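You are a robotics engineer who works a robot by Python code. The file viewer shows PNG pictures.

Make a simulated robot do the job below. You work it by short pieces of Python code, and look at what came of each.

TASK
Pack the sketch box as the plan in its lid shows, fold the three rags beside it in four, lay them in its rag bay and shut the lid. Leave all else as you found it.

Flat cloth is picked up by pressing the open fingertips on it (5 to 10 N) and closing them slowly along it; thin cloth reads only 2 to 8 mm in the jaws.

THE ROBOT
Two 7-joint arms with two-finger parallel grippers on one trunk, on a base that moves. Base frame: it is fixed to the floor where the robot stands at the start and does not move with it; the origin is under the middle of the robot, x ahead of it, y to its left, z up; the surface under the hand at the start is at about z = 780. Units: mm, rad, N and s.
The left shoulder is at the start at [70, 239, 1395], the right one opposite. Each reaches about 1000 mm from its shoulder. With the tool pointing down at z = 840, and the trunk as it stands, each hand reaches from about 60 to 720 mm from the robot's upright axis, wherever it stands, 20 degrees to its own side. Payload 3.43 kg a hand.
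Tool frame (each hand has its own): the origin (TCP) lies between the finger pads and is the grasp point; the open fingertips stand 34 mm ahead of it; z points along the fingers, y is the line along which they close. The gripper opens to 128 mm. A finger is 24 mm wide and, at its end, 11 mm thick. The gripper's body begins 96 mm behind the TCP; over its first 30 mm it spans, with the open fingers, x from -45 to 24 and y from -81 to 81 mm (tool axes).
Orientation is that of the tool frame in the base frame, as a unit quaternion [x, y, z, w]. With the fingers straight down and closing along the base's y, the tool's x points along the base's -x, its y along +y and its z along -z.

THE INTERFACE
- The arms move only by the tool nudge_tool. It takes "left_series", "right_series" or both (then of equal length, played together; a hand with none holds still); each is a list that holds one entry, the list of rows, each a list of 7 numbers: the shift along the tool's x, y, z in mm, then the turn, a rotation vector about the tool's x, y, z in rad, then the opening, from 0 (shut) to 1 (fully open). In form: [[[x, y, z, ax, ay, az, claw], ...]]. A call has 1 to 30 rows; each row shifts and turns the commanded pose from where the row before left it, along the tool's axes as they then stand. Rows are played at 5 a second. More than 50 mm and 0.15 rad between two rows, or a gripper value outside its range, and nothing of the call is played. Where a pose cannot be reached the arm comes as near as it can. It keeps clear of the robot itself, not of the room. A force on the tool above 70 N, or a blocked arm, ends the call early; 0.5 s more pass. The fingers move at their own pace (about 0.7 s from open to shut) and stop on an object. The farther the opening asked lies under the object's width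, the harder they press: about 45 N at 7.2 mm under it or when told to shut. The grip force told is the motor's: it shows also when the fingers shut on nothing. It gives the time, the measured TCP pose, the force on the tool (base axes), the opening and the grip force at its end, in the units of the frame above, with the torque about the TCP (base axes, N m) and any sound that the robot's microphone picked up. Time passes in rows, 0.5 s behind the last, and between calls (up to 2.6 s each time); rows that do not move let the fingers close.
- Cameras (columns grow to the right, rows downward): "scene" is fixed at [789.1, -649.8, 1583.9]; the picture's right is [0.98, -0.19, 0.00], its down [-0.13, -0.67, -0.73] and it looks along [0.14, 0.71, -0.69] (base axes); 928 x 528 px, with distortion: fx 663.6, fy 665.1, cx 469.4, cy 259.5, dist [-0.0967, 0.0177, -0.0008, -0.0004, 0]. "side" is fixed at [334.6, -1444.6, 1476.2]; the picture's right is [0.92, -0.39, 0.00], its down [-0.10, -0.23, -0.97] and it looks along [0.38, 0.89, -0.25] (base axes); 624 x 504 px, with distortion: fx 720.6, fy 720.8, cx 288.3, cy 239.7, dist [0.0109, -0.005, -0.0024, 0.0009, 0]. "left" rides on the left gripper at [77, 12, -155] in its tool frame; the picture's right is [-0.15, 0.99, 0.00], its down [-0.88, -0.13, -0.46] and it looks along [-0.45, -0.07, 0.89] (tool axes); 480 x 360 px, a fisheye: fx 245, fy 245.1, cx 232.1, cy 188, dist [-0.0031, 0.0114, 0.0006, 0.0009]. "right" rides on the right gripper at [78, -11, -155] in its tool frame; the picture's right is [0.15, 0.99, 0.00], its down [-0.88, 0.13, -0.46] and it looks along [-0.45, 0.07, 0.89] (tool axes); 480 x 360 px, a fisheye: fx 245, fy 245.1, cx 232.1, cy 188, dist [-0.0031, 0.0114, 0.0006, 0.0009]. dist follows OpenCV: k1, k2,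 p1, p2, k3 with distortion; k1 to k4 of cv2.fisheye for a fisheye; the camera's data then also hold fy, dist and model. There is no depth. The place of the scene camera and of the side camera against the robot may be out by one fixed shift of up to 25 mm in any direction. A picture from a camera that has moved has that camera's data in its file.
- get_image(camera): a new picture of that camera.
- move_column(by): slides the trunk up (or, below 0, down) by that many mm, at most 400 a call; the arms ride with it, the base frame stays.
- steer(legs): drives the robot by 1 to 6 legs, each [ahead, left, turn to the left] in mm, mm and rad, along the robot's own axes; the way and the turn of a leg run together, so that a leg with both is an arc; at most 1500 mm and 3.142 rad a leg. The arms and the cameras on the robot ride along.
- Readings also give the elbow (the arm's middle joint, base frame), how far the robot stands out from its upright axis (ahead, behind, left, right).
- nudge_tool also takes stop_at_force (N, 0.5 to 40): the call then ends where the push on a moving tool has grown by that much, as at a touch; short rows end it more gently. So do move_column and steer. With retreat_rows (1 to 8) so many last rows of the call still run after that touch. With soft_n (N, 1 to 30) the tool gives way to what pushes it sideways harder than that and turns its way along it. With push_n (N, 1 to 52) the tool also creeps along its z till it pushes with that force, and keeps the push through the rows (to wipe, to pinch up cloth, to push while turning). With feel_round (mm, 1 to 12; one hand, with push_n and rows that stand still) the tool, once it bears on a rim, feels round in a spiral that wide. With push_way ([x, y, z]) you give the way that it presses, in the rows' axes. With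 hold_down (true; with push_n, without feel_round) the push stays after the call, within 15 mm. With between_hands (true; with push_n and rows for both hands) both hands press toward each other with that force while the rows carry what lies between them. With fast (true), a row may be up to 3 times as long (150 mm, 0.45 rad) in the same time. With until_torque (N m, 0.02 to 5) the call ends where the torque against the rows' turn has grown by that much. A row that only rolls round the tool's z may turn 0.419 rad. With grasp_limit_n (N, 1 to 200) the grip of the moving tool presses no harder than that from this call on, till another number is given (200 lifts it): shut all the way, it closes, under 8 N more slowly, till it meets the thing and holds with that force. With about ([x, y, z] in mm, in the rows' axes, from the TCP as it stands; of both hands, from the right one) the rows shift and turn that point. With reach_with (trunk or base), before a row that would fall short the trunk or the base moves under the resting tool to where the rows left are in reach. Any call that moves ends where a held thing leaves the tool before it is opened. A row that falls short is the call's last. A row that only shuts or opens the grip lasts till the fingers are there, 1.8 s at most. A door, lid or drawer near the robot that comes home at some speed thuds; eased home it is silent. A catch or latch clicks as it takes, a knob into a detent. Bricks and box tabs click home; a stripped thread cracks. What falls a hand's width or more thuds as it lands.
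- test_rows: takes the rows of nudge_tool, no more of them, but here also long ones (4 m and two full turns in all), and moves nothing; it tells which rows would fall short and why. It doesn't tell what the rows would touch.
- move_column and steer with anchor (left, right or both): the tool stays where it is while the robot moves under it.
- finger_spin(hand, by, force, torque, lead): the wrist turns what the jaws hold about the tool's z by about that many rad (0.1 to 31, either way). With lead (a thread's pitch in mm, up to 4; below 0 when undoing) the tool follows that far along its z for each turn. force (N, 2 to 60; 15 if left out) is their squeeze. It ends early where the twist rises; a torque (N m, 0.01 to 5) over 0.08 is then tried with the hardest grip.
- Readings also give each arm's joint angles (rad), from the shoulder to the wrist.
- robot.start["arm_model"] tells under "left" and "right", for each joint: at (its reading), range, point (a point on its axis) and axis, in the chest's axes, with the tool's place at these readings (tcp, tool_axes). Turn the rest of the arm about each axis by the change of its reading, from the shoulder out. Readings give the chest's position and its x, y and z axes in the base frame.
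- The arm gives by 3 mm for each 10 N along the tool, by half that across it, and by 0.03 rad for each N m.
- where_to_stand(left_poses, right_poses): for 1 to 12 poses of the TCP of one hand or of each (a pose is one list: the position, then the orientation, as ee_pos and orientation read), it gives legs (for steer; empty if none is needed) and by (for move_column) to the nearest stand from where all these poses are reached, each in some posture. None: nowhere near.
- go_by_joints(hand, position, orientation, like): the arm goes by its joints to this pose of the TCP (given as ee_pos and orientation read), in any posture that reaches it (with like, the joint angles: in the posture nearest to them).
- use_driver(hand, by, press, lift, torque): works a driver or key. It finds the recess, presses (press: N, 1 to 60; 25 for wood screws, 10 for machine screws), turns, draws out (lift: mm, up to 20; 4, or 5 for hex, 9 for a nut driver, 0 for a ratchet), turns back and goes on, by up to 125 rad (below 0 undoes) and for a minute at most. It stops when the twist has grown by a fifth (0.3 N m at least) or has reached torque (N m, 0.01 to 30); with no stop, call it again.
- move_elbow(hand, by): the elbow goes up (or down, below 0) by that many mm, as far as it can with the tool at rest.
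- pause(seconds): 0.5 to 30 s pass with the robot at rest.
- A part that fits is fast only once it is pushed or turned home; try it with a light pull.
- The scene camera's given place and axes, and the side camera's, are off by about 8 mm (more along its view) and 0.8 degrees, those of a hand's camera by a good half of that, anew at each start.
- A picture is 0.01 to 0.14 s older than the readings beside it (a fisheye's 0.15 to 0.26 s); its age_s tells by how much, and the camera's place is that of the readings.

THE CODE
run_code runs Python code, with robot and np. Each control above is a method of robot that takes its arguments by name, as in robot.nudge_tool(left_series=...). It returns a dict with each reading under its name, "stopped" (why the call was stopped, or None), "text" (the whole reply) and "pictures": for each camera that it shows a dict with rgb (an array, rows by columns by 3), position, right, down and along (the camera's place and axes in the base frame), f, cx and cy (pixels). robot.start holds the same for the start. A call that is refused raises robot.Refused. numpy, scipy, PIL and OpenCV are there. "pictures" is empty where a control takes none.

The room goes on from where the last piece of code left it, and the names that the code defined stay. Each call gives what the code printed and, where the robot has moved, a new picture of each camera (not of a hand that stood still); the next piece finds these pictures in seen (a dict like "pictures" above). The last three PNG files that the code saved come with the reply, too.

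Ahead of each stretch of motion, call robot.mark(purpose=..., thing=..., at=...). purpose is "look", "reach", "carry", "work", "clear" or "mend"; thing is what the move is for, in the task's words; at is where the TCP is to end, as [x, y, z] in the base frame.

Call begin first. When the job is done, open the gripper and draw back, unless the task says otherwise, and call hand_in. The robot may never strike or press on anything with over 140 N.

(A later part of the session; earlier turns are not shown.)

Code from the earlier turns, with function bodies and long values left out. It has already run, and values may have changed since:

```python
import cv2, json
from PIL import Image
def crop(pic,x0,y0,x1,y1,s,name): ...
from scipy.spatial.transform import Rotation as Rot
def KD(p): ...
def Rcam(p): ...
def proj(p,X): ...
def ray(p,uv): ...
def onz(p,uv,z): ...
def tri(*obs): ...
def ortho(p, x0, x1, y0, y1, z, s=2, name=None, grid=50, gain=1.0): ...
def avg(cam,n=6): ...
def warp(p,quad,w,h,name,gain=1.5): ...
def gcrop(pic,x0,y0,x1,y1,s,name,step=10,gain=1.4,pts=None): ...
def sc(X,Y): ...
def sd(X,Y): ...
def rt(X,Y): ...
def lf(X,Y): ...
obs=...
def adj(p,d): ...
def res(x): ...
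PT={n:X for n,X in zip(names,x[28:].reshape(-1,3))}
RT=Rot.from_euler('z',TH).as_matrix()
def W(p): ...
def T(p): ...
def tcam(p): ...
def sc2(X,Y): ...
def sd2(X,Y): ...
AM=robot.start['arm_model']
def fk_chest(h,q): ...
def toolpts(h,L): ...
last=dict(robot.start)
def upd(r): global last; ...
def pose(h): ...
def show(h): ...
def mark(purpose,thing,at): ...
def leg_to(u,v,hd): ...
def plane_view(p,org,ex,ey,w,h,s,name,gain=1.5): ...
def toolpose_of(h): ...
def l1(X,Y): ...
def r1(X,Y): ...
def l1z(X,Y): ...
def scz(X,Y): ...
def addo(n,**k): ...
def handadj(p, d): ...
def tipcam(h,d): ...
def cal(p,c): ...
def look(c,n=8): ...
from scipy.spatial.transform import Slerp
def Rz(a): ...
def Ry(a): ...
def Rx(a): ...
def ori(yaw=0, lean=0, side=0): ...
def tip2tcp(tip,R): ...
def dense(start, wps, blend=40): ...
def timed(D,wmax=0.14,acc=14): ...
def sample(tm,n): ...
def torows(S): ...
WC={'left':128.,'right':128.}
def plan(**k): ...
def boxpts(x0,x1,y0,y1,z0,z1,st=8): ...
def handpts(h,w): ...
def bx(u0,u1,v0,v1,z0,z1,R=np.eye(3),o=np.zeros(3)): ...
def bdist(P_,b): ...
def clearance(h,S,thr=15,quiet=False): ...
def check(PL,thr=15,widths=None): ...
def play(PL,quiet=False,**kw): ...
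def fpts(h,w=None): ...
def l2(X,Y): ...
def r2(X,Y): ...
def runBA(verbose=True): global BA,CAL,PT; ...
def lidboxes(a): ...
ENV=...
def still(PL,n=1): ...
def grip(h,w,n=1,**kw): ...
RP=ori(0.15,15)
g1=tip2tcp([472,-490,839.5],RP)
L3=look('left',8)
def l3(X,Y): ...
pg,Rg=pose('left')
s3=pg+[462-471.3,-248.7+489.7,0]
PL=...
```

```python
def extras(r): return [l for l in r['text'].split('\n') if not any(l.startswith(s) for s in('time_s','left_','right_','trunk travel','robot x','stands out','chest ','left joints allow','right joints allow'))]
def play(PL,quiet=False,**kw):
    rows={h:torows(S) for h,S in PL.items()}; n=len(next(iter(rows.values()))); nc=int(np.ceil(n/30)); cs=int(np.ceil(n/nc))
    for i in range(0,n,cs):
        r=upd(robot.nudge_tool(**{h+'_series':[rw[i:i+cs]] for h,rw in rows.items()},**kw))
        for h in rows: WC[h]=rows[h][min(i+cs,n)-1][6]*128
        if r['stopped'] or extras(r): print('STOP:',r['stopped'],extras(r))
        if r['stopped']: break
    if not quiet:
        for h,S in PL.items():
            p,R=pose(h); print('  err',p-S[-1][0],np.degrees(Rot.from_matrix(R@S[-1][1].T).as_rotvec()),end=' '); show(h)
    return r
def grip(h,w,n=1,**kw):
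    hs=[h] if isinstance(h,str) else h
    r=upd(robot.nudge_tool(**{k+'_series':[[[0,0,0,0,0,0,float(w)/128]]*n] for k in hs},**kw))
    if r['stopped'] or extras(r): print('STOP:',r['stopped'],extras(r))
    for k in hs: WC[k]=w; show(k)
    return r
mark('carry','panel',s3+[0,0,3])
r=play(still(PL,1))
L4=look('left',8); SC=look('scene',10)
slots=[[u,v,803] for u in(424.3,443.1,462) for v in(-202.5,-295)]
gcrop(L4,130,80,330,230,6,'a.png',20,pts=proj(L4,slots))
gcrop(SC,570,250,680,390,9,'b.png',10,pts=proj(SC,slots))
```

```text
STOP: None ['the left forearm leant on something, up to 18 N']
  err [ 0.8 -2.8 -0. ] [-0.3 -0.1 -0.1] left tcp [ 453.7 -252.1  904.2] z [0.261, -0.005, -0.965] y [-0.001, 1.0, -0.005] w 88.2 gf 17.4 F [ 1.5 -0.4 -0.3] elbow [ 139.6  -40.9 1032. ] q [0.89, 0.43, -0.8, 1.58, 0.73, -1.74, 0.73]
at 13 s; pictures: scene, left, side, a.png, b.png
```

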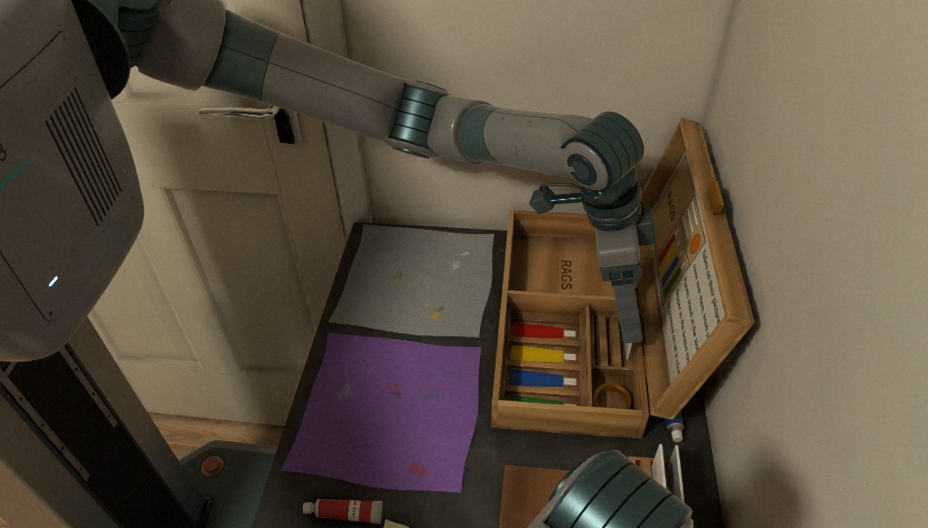

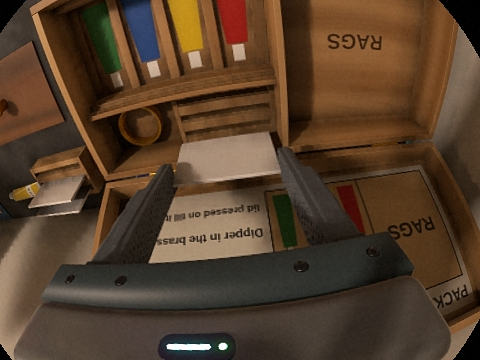

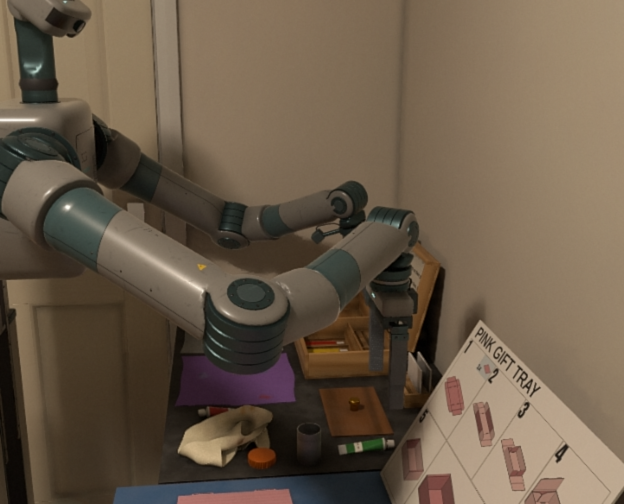

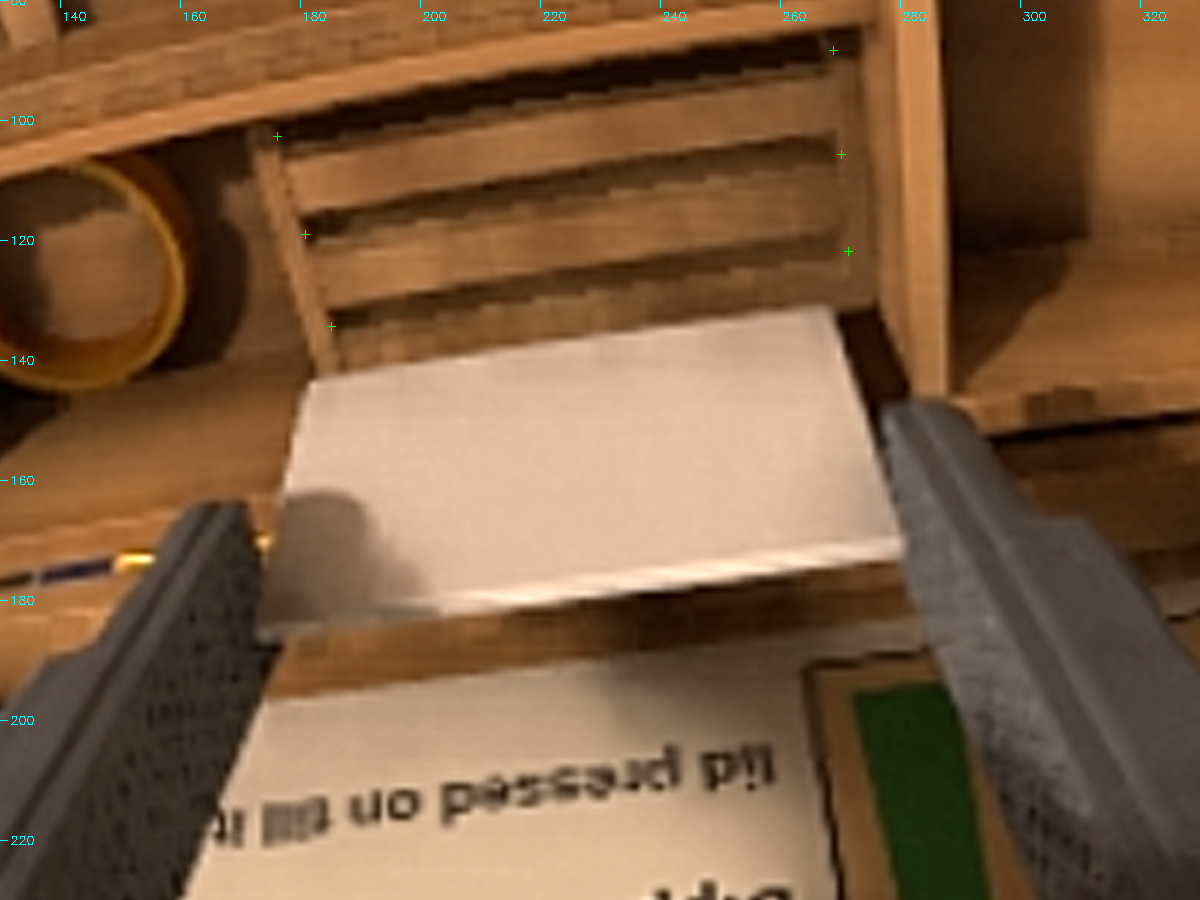

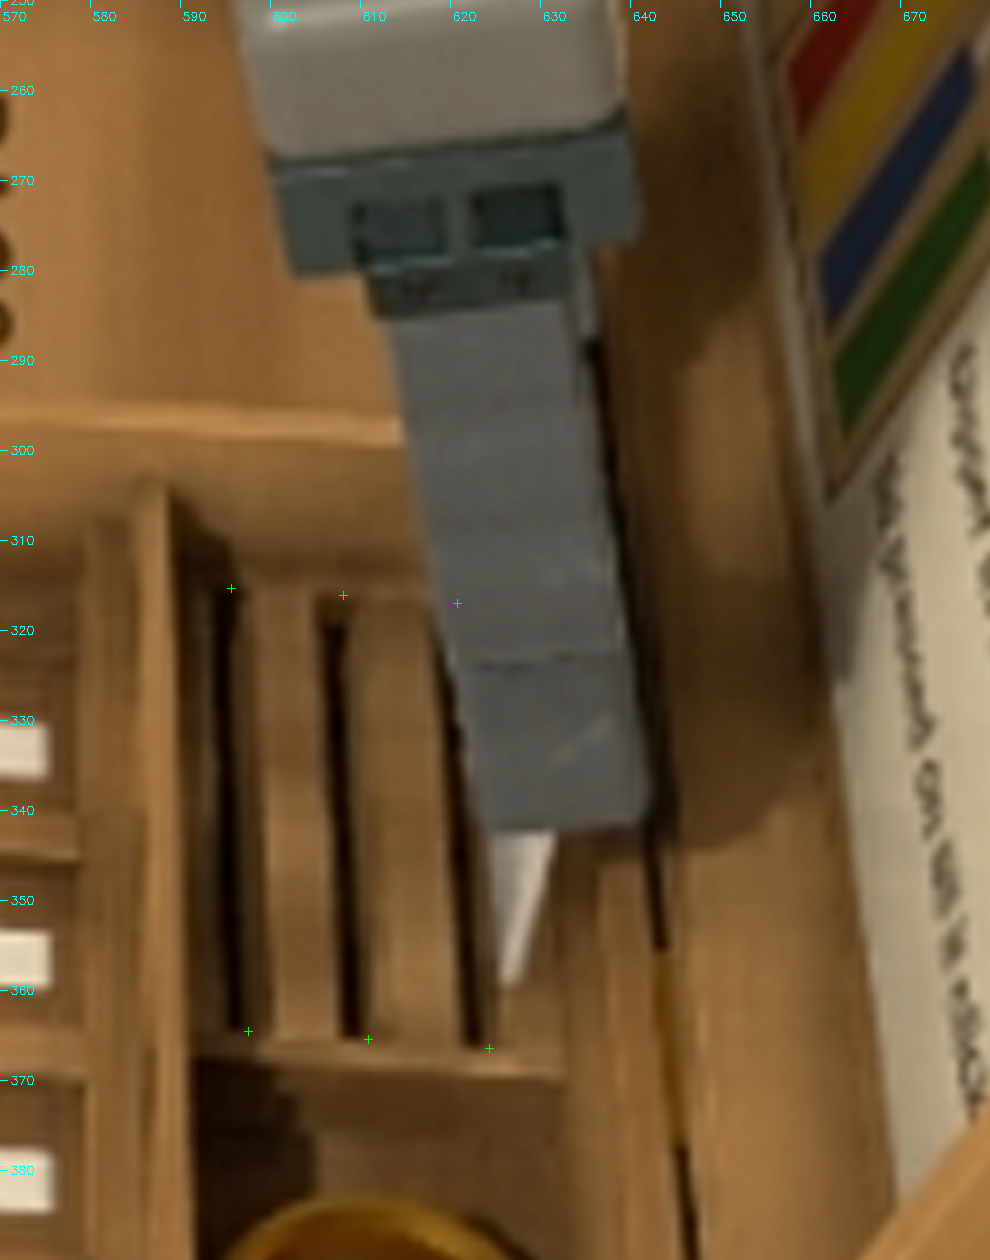

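```python
mark('mend','panel',pose('left')[0])
r=upd(robot.move_elbow(hand='left',by=-65)); print(r['stopped'],extras(r)); show('left'); print(T(last['chest position']))
L4=look('left',8); SC=look('scene',10)
gcrop(L4,130,80,330,230,6,'a.png',20,pts=proj(L4,slots))
gcrop(SC,590,300,660,390,12,'b.png',10,pts=proj(SC,slots))
```

```text
None ['the left forearm leant on something, up to 22 N']
left tcp [ 453.3 -248.7  903.5] z [0.259, -0.005, -0.966] y [-0.002, 1.0, -0.006] w 88.2 gf 16.9 F [ 0.3  0.1 -0.8] elbow [ 117.8 -127.   969. ] q [0.72, 0.2, -0.39, 1.58, 0.37, -1.92, 0.42]
[-248.1 -439.6 1265.2]
at 15 s; pictures: scene, left, side, a.png, b.png
```

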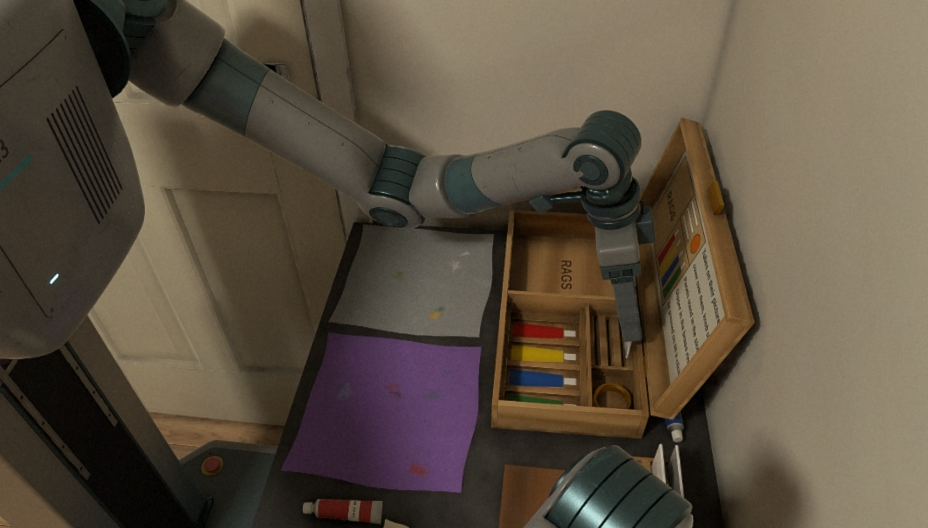

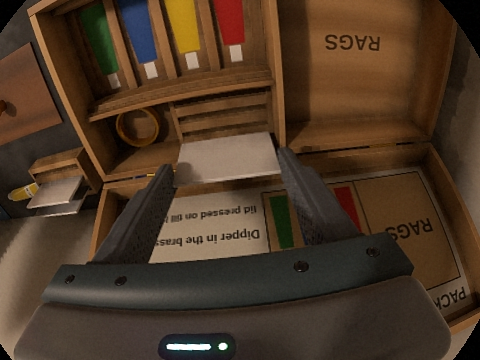

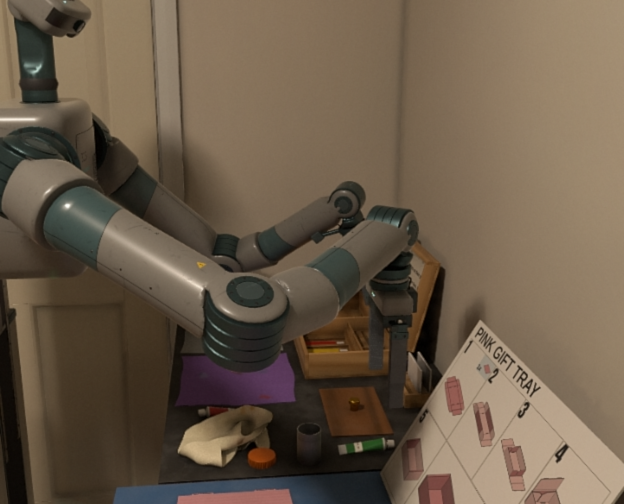

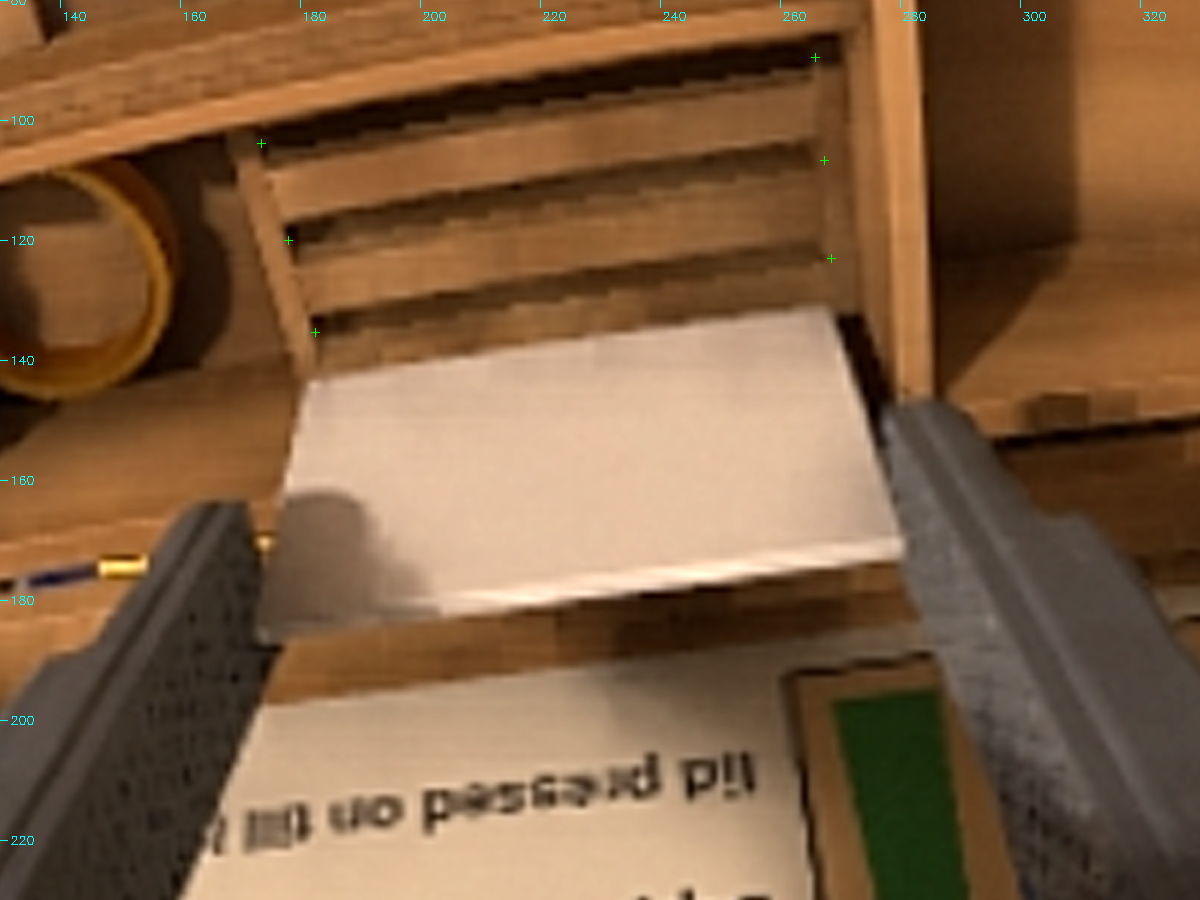

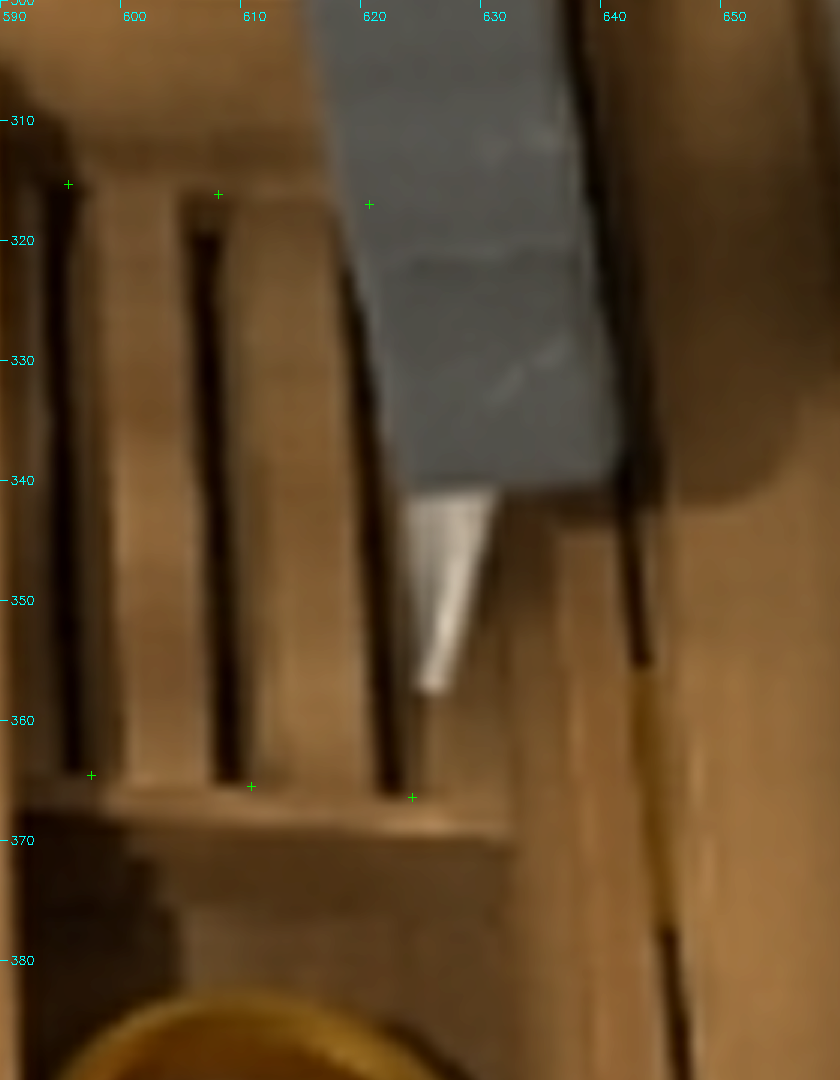

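```python
X,e=tri((L4,(130+307/6,80+380/6)),(SC,(590+425/12,300+692/12))); print('front lower right corner',X,e)
print(onz(L4,[(130+307/6,80+380/6),(130+828/6,80+305/6)],X[2]))
def prof(p,z,v0,v1,u0=410,u1=480):
    us=np.arange(u0,u1,0.25); vs=np.arange(v0,v1,1.0); U,V=np.meshgrid(us,vs)
    uv=proj(p,np.c_[U.ravel(),V.ravel(),np.full(U.size,z)]).astype(np.float32)
    return us,cv2.remap(p['rgb'].astype(np.float32).mean(2),uv[:,0].reshape(U.shape),uv[:,1].reshape(U.shape),cv2.INTER_CUBIC).mean(0)
im=np.full((600,1400,3),255,np.uint8)
for p,c in((L4,(255,0,0)),(BA['L2'],(0,150,0)),(BA['scene'],(0,0,255))):
    us,y=prof(p,803,-288,-265); cv2.polylines(im,[np.c_[(us-410)*20,590-y*4.5].astype(np.int32)],False,c,2)
for u in range(410,480,5): cv2.line(im,((u-410)*20,0),((u-410)*20,600),(180,180,180)); cv2.putText(im,str(u),((u-410)*20+2,12),0,.5,(0,0,0))
Image.fromarray(im).save('a.png')
ortho(L4,405,490,-310,-190,803,9,'b.png',grid=10,gain=1.8)
```

```text
front lower right corner [ 460.9 -293.6  821.2] [array([-0.1, -0.2]), array([ 0.1, -0.1])]
[[ 461.1 -293.6  821.2]
 [ 461.  -205.8  821.2]]
at 15 s; pictures: a.png, b.png
```

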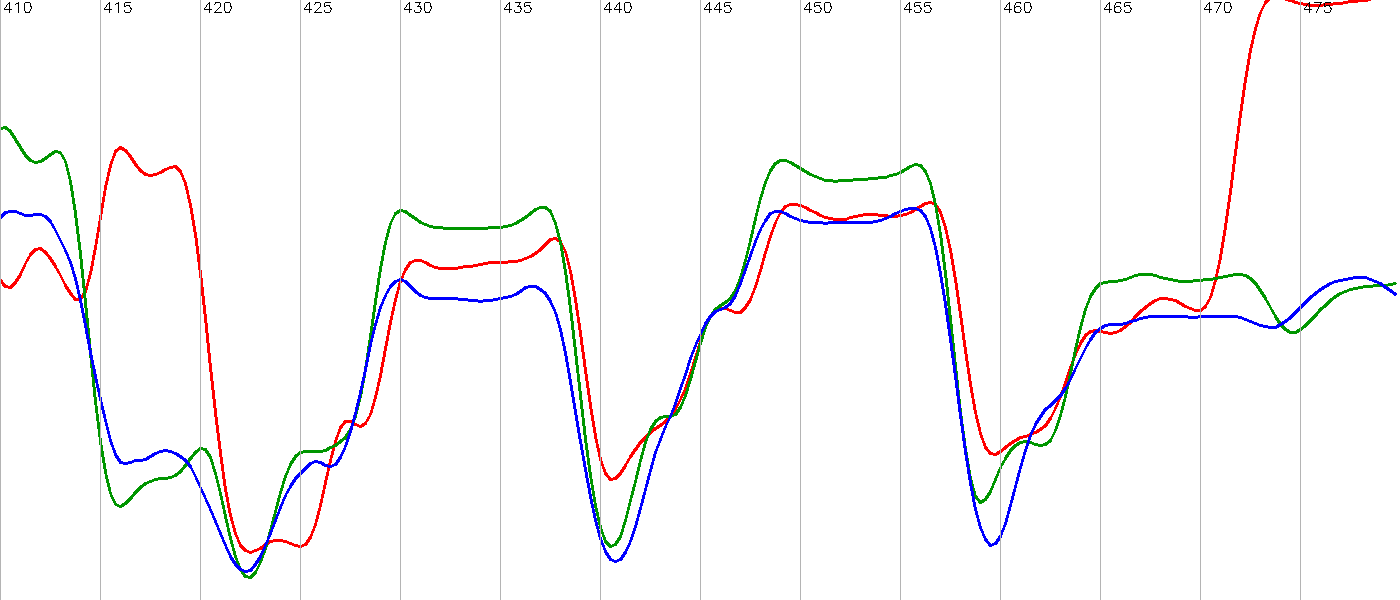

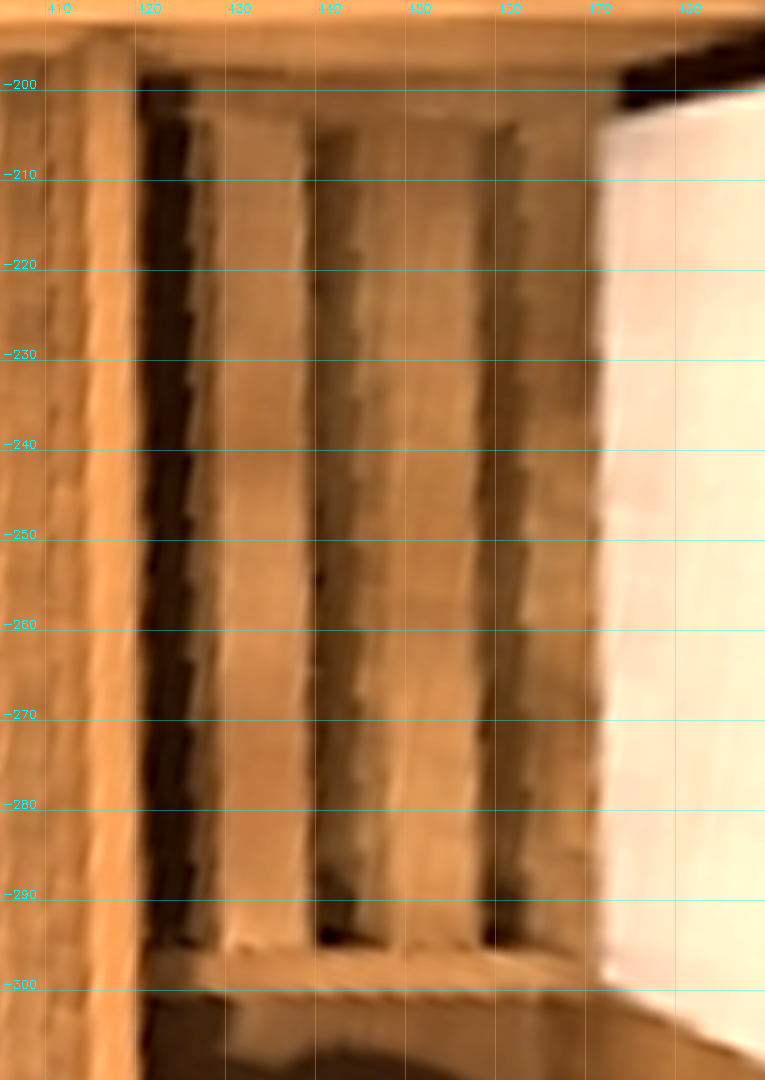

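```python
p,R=pose('left')
tg=np.array([p[0]-0.2,p[1]+0.5,872.0])
PL=plan(left=[(tg,R,0,5)])
mark('carry','panel',tg)
r=play(PL,stop_at_force=4)
```

```text
err [-0.  -0.1  0.3] [-0.  0. -0.] left tcp [ 453.1 -248.3  872.3] z [0.259, -0.005, -0.966] y [-0.002, 1.0, -0.006] w 88.2 gf 17.5 F [ 0.8 -0.4 -0.6] elbow [ 106.1 -126.4  958. ] q [0.69, 0.2, -0.4, 1.55, 0.35, -1.86, 0.41]
at 16 s; pictures: scene, left, side
```

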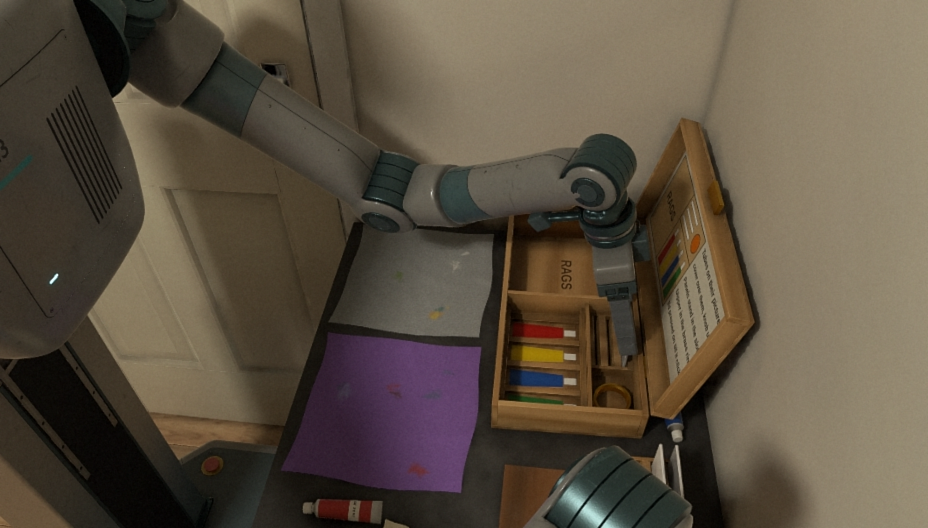

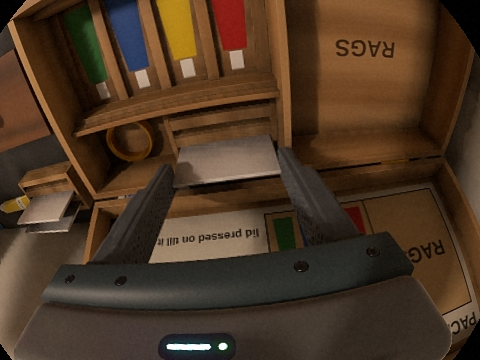

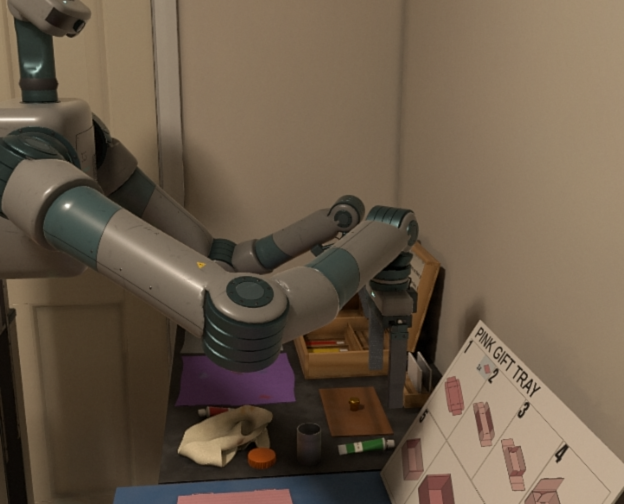

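```python
LOG=[]
_play=play
def play(PL,quiet=False,**kw):
    q0={h:list(last[h+'_joint angles']) for h in PL}; ch0=(T(last['chest position']),RT.T@np.array(last['chest axes']).T)
    r=_play(PL,quiet,**kw)
    if not r['stopped']:
        for h in PL: LOG.append((h,q0[h],PL[h],list(last[h+'_joint angles']),ch0))
    return r
p,R=pose('left')
mark('clear','panel',p)
grip('left',102)
ENV['q3']=bx(461,464,-293.5,-205,785,850)
g2=tip2tcp([490.3,-489.6,842],RP)
PL=plan(left=[(p+[-5,0,36],RP,104,14,14),(g2+[-25,40,40],RP,104,40,20),(g2+[-2,0,36],RP,104,20,14),(g2,RP,104,12)])
check(PL)
```

```text
left tcp [ 453.  -248.1  872.2] z [0.257, -0.003, -0.966] y [-0.003, 1.0, -0.004] w 102.0 gf 0.0 F [ 0.8 -0.4  0.5] elbow [ 106.1 -126.4  958. ] q [0.69, 0.2, -0.4, 1.55, 0.35, -1.86, 0.41]
left 13 rows; near: {('fing', 'boxB'): (6.7, 0.0), ('fing', 'div'): (0.5, 0.0), ('fing', 'lidB'): (11.0, 0.0), ('fing', 'q3'): (5.7, 0.0), ('fing', 'lidR'): (11.5, 8.5), ('fing', 'p2'): (7.6, 13.0), ('fing', 'p3'): (8.9, 13.0)}
every row is in reach
at 17 s; pictures: scene, left, side
```

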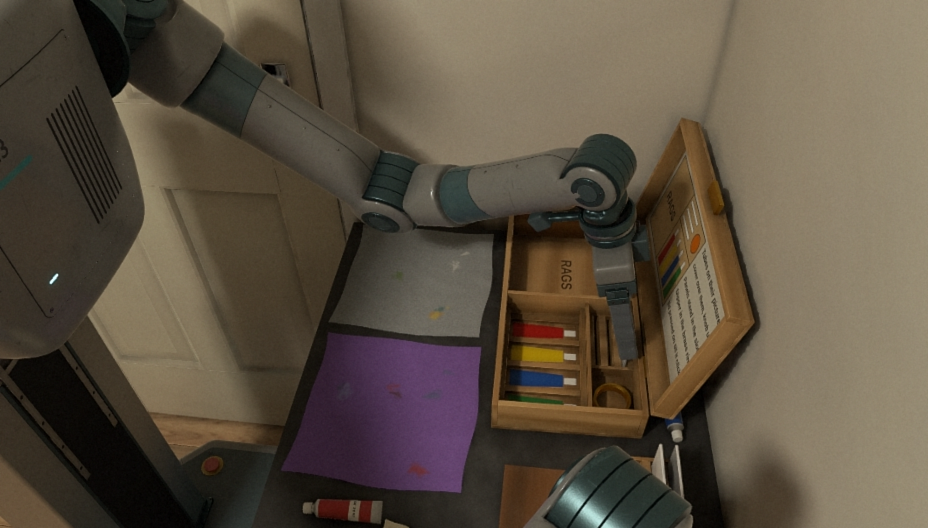

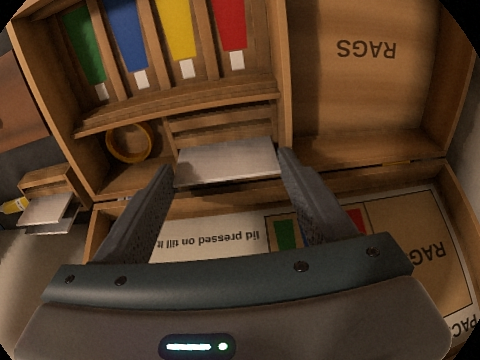

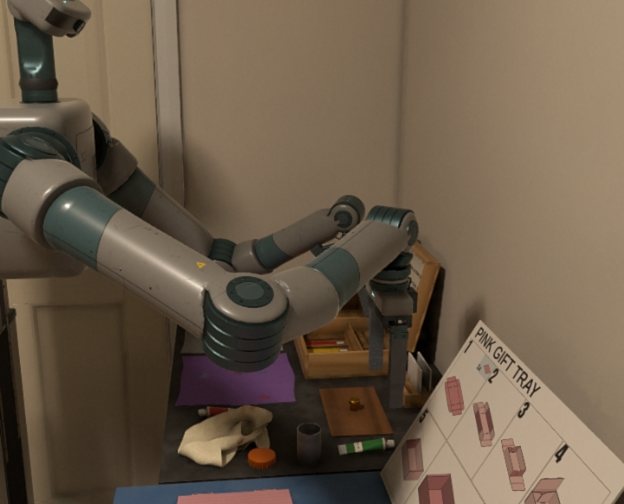

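```python
PL=plan(left=[(p+[-8,0,38],RP,104,14,14),(g2+[-32,40,42],RP,104,40,20),(g2+[-4,0,38],RP,104,20,14),(g2,RP,104,12)])
mark('reach','panel',g2)
r=play(PL)
```

```text
err [-0.1 -1.1  0.8] [ 0.2 -0.1 -0.1] left tcp [ 481.4 -490.7  875.6] z [0.26, 0.003, -0.966] y [-0.002, 1.0, 0.003] w 105.1 gf 0.0 F [ 1.4 -0.3 -0.3] elbow [ 149.2 -301.5 1015. ] q [0.86, -0.2, -0.57, 1.12, 0.17, -1.72, 0.61]
at 20 s; pictures: scene, left, side
```

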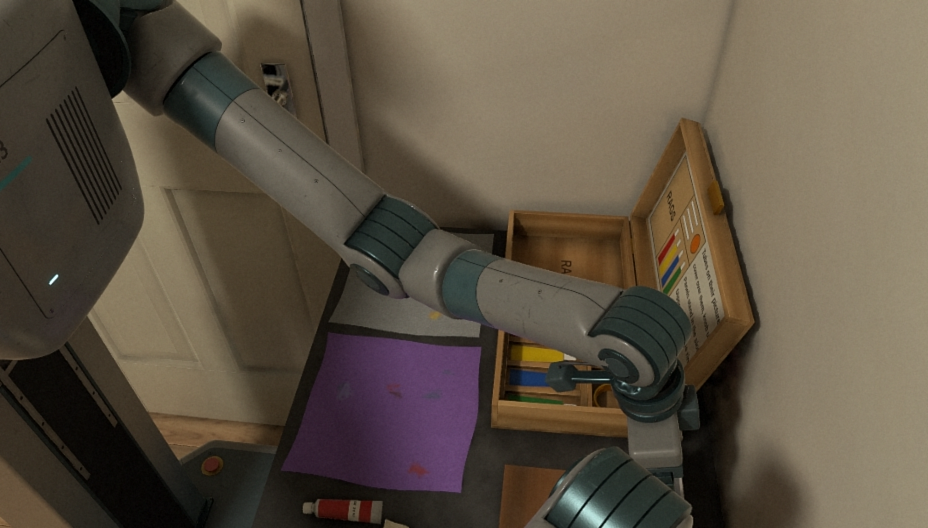

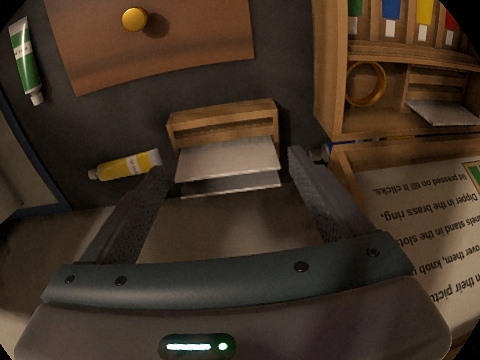

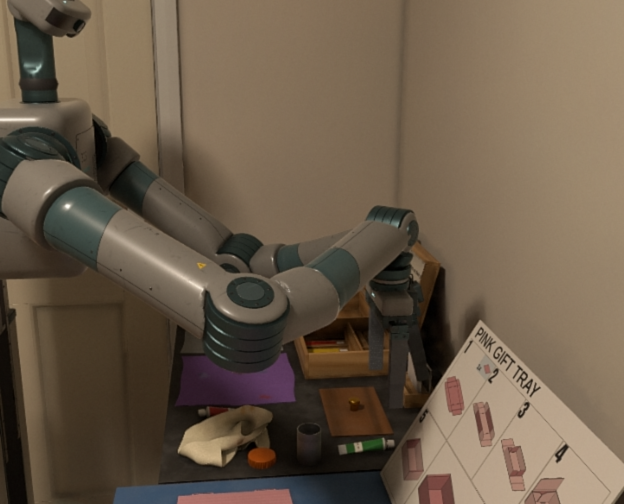

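```python
def chest(): return T(last['chest position']),RT.T@np.array(last['chest axes']).T
def fk(h,q,ch):
    p,R,pts,axs=fk_chest(h,q); c,A=ch
    return A@p+c,A@R,pts@A.T+c,axs@A.T
def swivel(h,q,ch):
    _,_,pts,_=fk(h,q,ch); S_,E,Wr=pts[1],pts[3],pts[5]; a=(Wr-S_)/np.linalg.norm(Wr-S_)
    e=E-S_-a*((E-S_)@a); dn=np.array([0,0,-1.])+a*a[2]; dn/=np.linalg.norm(dn); out=np.cross(a,dn)*(1 if h=='left' else -1)
    return np.degrees(np.arctan2(e@out,e@dn))
RNG=np.array(AM['left']['range'])
def simik(h,q0,S,ch,wts=np.ones(7),pull=None):
    q=np.array(q0,float); p0,Rq,_,_=fk(h,q,ch); off=p0-S[0][0]; Ro=Rq@S[0][1].T; out=[q.copy()]
    for p,R,w in S[1:]:
        for it in range(6):
            pp,RR,pts,axs=fk(h,q,ch)
            e=np.r_[(p+off-pp)/300,Rot.from_matrix(Ro@R@RR.T).as_rotvec()]
            J=np.vstack([np.cross(axs,pp-pts).T/300,axs.T])*wts
            Ji=J.T@np.linalg.inv(J@J.T+1e-4*np.eye(6)); dq=Ji@e
            if pull is not None and it==0: dq=dq+(np.eye(7)-Ji@J)@pull(q)
            q=q+wts*dq
        out.append(q.copy())
    return np.array(out)
ch=chest()
qs=[[0.895,0.257,-0.482,1.306,0.588,-2.021,0.417],[0.95,-0.05,-0.91,1.21,0.5,-1.68,0.86],[0.89,0.43,-0.8,1.58,0.73,-1.74,0.73],[0.72,0.2,-0.39,1.58,0.37,-1.92,0.42],[0.69,0.2,-0.4,1.55,0.35,-1.86,0.41],last['left_joint angles']]
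print([round(swivel('left',q,ch),1) for q in qs])
def line(h,qa,qb,n=12):
    a=fk(h,qa,ch); b=fk(h,qb,ch); sl=Slerp([0,1],Rot.from_matrix([a[1],b[1]]))
    return [(a[0]*(1-f)+b[0]*f,sl(f).as_matrix(),0) for f in np.linspace(0,1,n)]
for i in (0,1,3,4):
    q=simik('left',qs[i],line('left',qs[i],qs[i+1]),ch)[-1]; print(i,np.round(q,2).tolist(),round(swivel('left',q,ch),1))
q=simik('left',qs[5],line('left',qs[5],qs[4]),ch)[-1]; print(np.round(q,2).tolist(),round(swivel('left',q,ch),1),fk('left',q,ch)[2][3])
```

```text
[np.float64(30.8), np.float64(40.1), np.float64(49.5), np.float64(23.6), np.float64(23.9), np.float64(18.1)]
0 [0.86, -0.13, -0.71, 1.21, 0.29, -1.74, 0.72] 26.1
1 [0.86, 0.4, -0.74, 1.58, 0.69, -1.77, 0.69] 46.1
3 [0.69, 0.2, -0.4, 1.55, 0.35, -1.86, 0.41] 24.0
4 [0.86, -0.2, -0.58, 1.12, 0.17, -1.72, 0.61] 18.3
[0.69, 0.2, -0.4, 1.55, 0.35, -1.86, 0.41] 23.7 [ 106.3 -127.1  959. ]
at 20 s; pictures: none, as the robot has not moved
```

```python
def armpts(h,q,ch):
    p,R,pts,axs=fk(h,q,ch); S_,E,Wr=pts[1],pts[3],pts[5]
    P_=np.array([S_+(E-S_)*f for f in np.linspace(0.2,1,7)]+[E+(Wr-E)*f for f in np.linspace(0.15,1,6)])
    return P_,np.array([62]*6+[68]+[55]*5+[60]),(p,R)
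def armcheck(PL,thr=40):
    ch=chest(); Q={}
    n=len(next(iter(PL.values())))
    for h in('left','right'):
        Q[h]=simik(h,last[h+'_joint angles'],PL[h],ch) if h in PL else np.array([last[h+'_joint angles']]*n)
    for h in PL:
        res={}
        for i,q in enumerate(Q[h]):
            P_,rad,_=armpts(h,q,ch)
            for nme,b in ENV.items():
                d=min(bdist(P_[k:k+1],b)-rad[k] for k in range(len(P_)))
                if d<thr and d<res.get(nme,(1e9,))[0]: res[nme]=(round(float(d)),i)
        m=np.minimum(Q[h]-RNG[:,0],RNG[:,1]-Q[h]).min(0)
        print(' ',h,'arm near',res,'limit margins',np.round(m,2).tolist(),'end q',np.round(Q[h][-1],2).tolist(),'elbow',fk(h,Q[h][-1],ch)[2][3])
    dm=(1e9,0)
    for i in range(n):
        sets=[]
        for h in('left','right'):
            P_,rad,(p,R)=armpts(h,Q[h][i],ch)
            if h in PL: p,R,w=PL[h][i]
            else: p,R=pose(h); w=last[h+'_gripper_width']
            H=np.vstack(list(handpts(h,w).values()))[::5]@R.T+p
            sets.append((np.r_[P_,H],np.r_[rad,np.zeros(len(H))]))
        d=(np.linalg.norm(sets[0][0][:,None]-sets[1][0][None],axis=2)-sets[0][1][:,None]-sets[1][1][None]).min()
        if d<dm[0]: dm=(round(float(d)),i)
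    print('  between arms',dm); return Q
def check(PL,thr=15,widths=None):
    for h,S in PL.items(): clearance(h,[(p,R,max(w,widths or 0)) for p,R,w in S],thr)
    Q=armcheck(PL)
    if len(S)<=31: print(robot.test_rows(**{h+'_series':[torows(S)] for h,S in PL.items()})['text'][:700])
    return Q
mark('reach','panel',g2)
grip('left',0)
ENV.pop('p2')
pg,Rg=pose('left')
s2=np.array([pg[0]+443.4-490.2,-248.4,pg[2]])
PL=plan(left=[(pg+[0,0,40],RP,0,16,14),(pg+[-25,25,68],RP,0,25,20),(s2+[0,-25,68],RP,0,35,20),(s2+[0,0,50],RP,0,20,14),(s2+[0,0,22],RP,0,12)])
Q=check(PL,widths=88)
if last['left_gripper_width']>85:
    mark('carry','panel',s2+[0,0,-3])
    r=play(still(PL,1))
    L4=look('left',8); SC=look('scene',10)
    gcrop(L4,130,80,330,230,6,'a.png',20,pts=proj(L4,slots))
    gcrop(SC,590,300,660,390,12,'b.png',10,pts=proj(SC,slots))
```

```text
left tcp [ 481.6 -489.9  875.5] z [0.259, 0.001, -0.966] y [-0.003, 1.0, 0.0] w 88.2 gf 17.9 F [ 0.8 -0.7  0. ] elbow [ 149.2 -301.5 1015. ] q [0.86, -0.2, -0.57, 1.12, 0.17, -1.72, 0.61]
left 14 rows; near: {('fing', 'p3'): (4.6, 0.0)}
  left arm near {} limit margins [1.83, 0.2, 1.99, 0.84, 2.51, -0.05, 2.39] end q [0.68, 0.19, -0.37, 1.65, 0.34, -1.96, 0.41] elbow [ 103.2 -128.6  955.7]
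  between arms (54, 2)
every row is in reach
  err [-0.4  0.5 -0.1] [-0.1 -0.2  0. ] left tcp [ 434.4 -247.9  897.4] z [0.263, -0.002, -0.965] y [-0.003, 1.0, -0.003] w 88.2 gf 17.6 F [ 0.6 -0.8  0.3] elbow [117.7 -65.3 991. ] q [0.77, 0.36, -0.62, 1.65, 0.59, -1.85, 0.64]
at 25 s; pictures: scene, left, side, a.png, b.png
```

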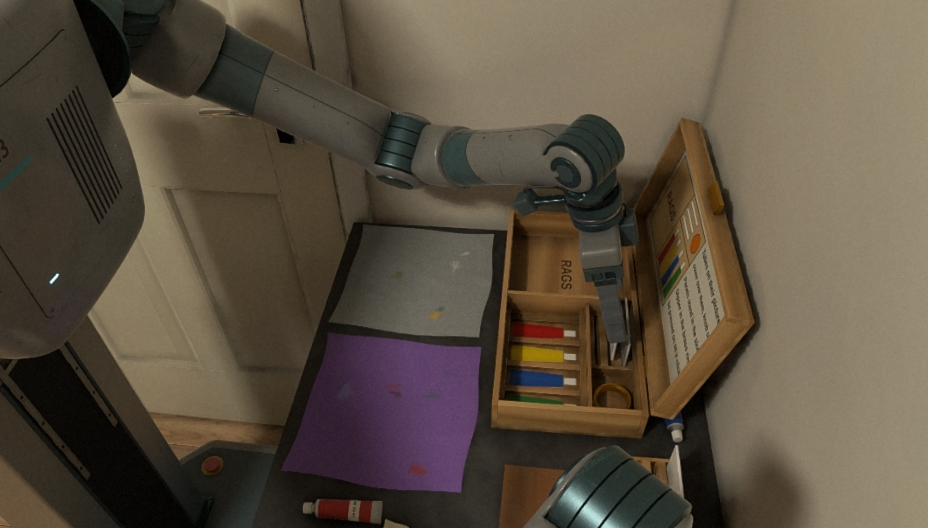

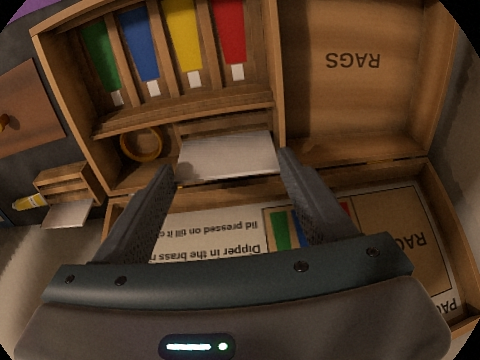

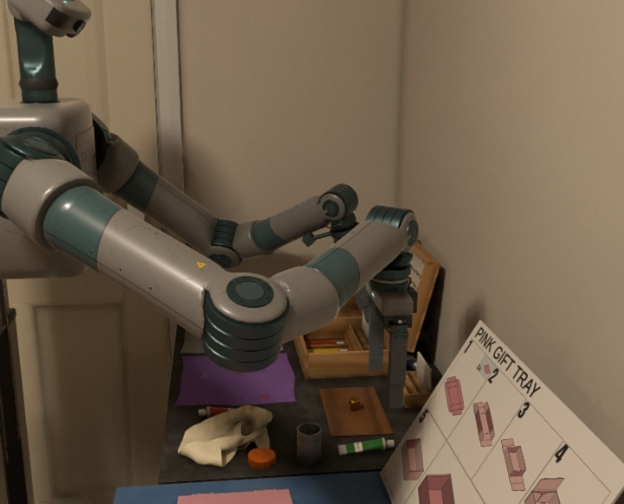

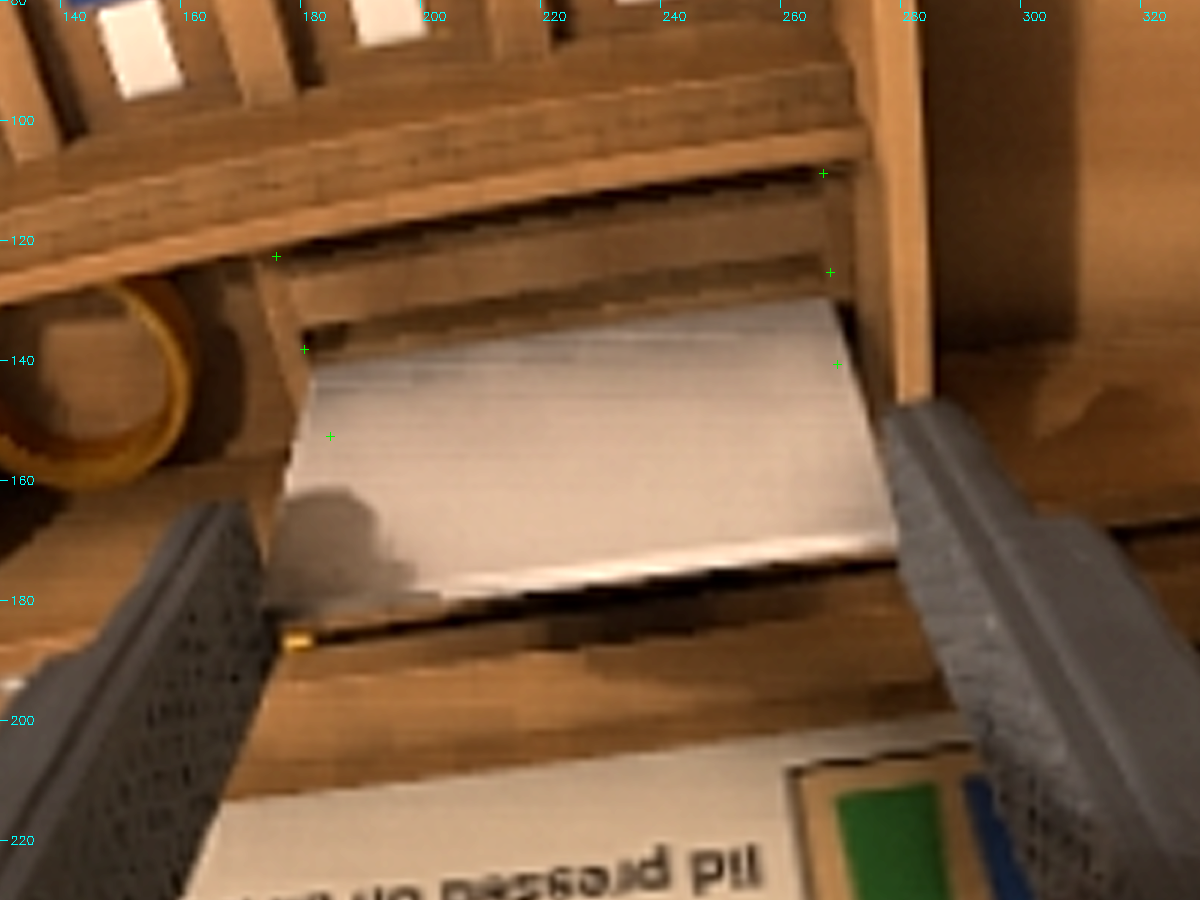

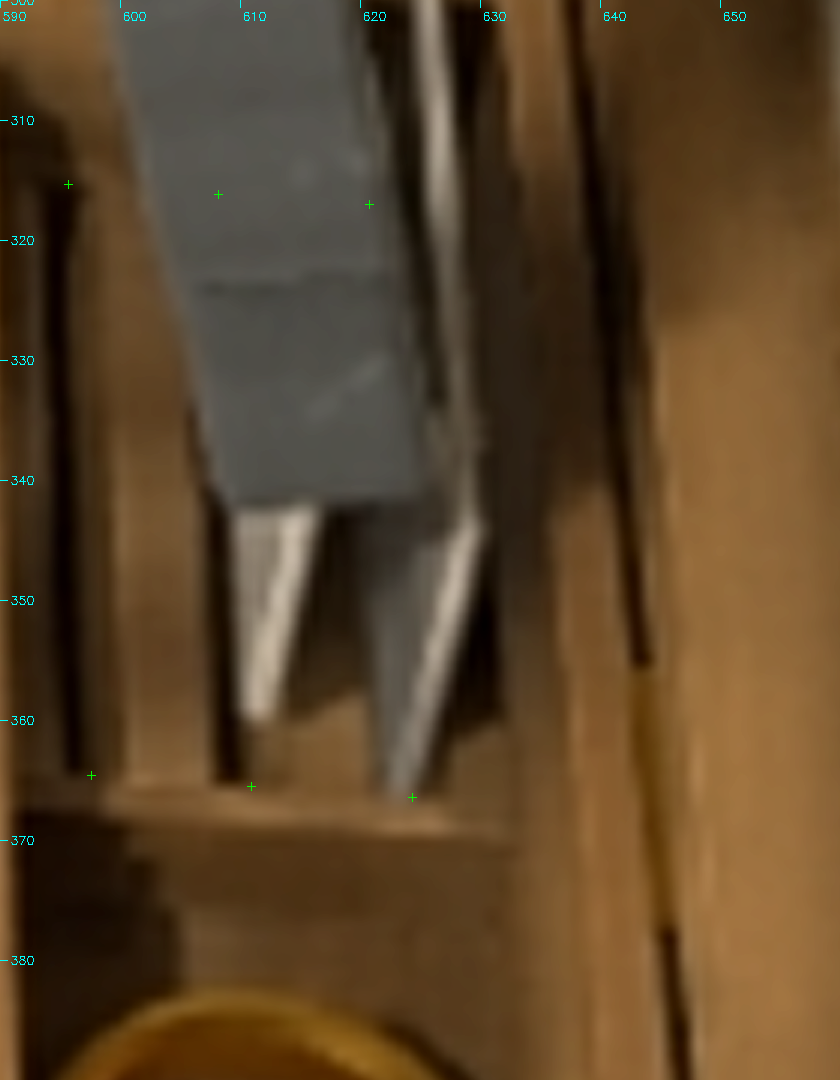

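```python
X,e=tri((L4,(130+316/6,80+364/6)),(SC,(590+247/12,300+720/12))); print('front lower right corner',X,e)
c2=onz(L4,[(130+316/6,80+364/6),(130+826/6,80+295/6)],X[2]); print(c2)
p,R=pose('left')
tg=np.array([p[0]+np.clip(443.0-(X[0]+1.5),-2,2),p[1]+np.clip(-249.2-c2[:,1].mean(),-2,2),872.0]); print(tg-p)
PL=plan(left=[(np.r_[tg[:2],p[2]-6],R,0,5,3),(tg,R,0,5)])
mark('carry','panel',tg)
r=play(PL,stop_at_force=4)
if not r['stopped']:
    mark('clear','panel',tg); grip('left',102)
```

```text
front lower right corner [ 441.9 -291.4  810.9] [array([-0.1, -0.2]), array([ 0.1, -0.1])]
[[ 442.1 -291.4  810.9]
 [ 443.  -204.5  810.9]]
[ -0.4  -1.3 -25.4]
  err [ 0.5 -0.1 -0.3] [ 0.1  0.  -0.1] left tcp [ 434.5 -249.4  871.7] z [0.263, -0.001, -0.965] y [-0.001, 1.0, -0.001] w 88.2 gf 17.6 F [ 0.6 -0.1  0.5] elbow [108.8 -67.  981. ] q [0.74, 0.35, -0.64, 1.62, 0.56, -1.79, 0.63]
left tcp [ 434.4 -249.9  871.8] z [0.26, 0.001, -0.966] y [-0.001, 1.0, 0.001] w 102.0 gf 0.0 F [0.9 0.4 1.8] elbow [110.1 -67.7 982. ] q [0.74, 0.35, -0.64, 1.62, 0.56, -1.8, 0.63]
at 27 s; pictures: scene, left, side
```

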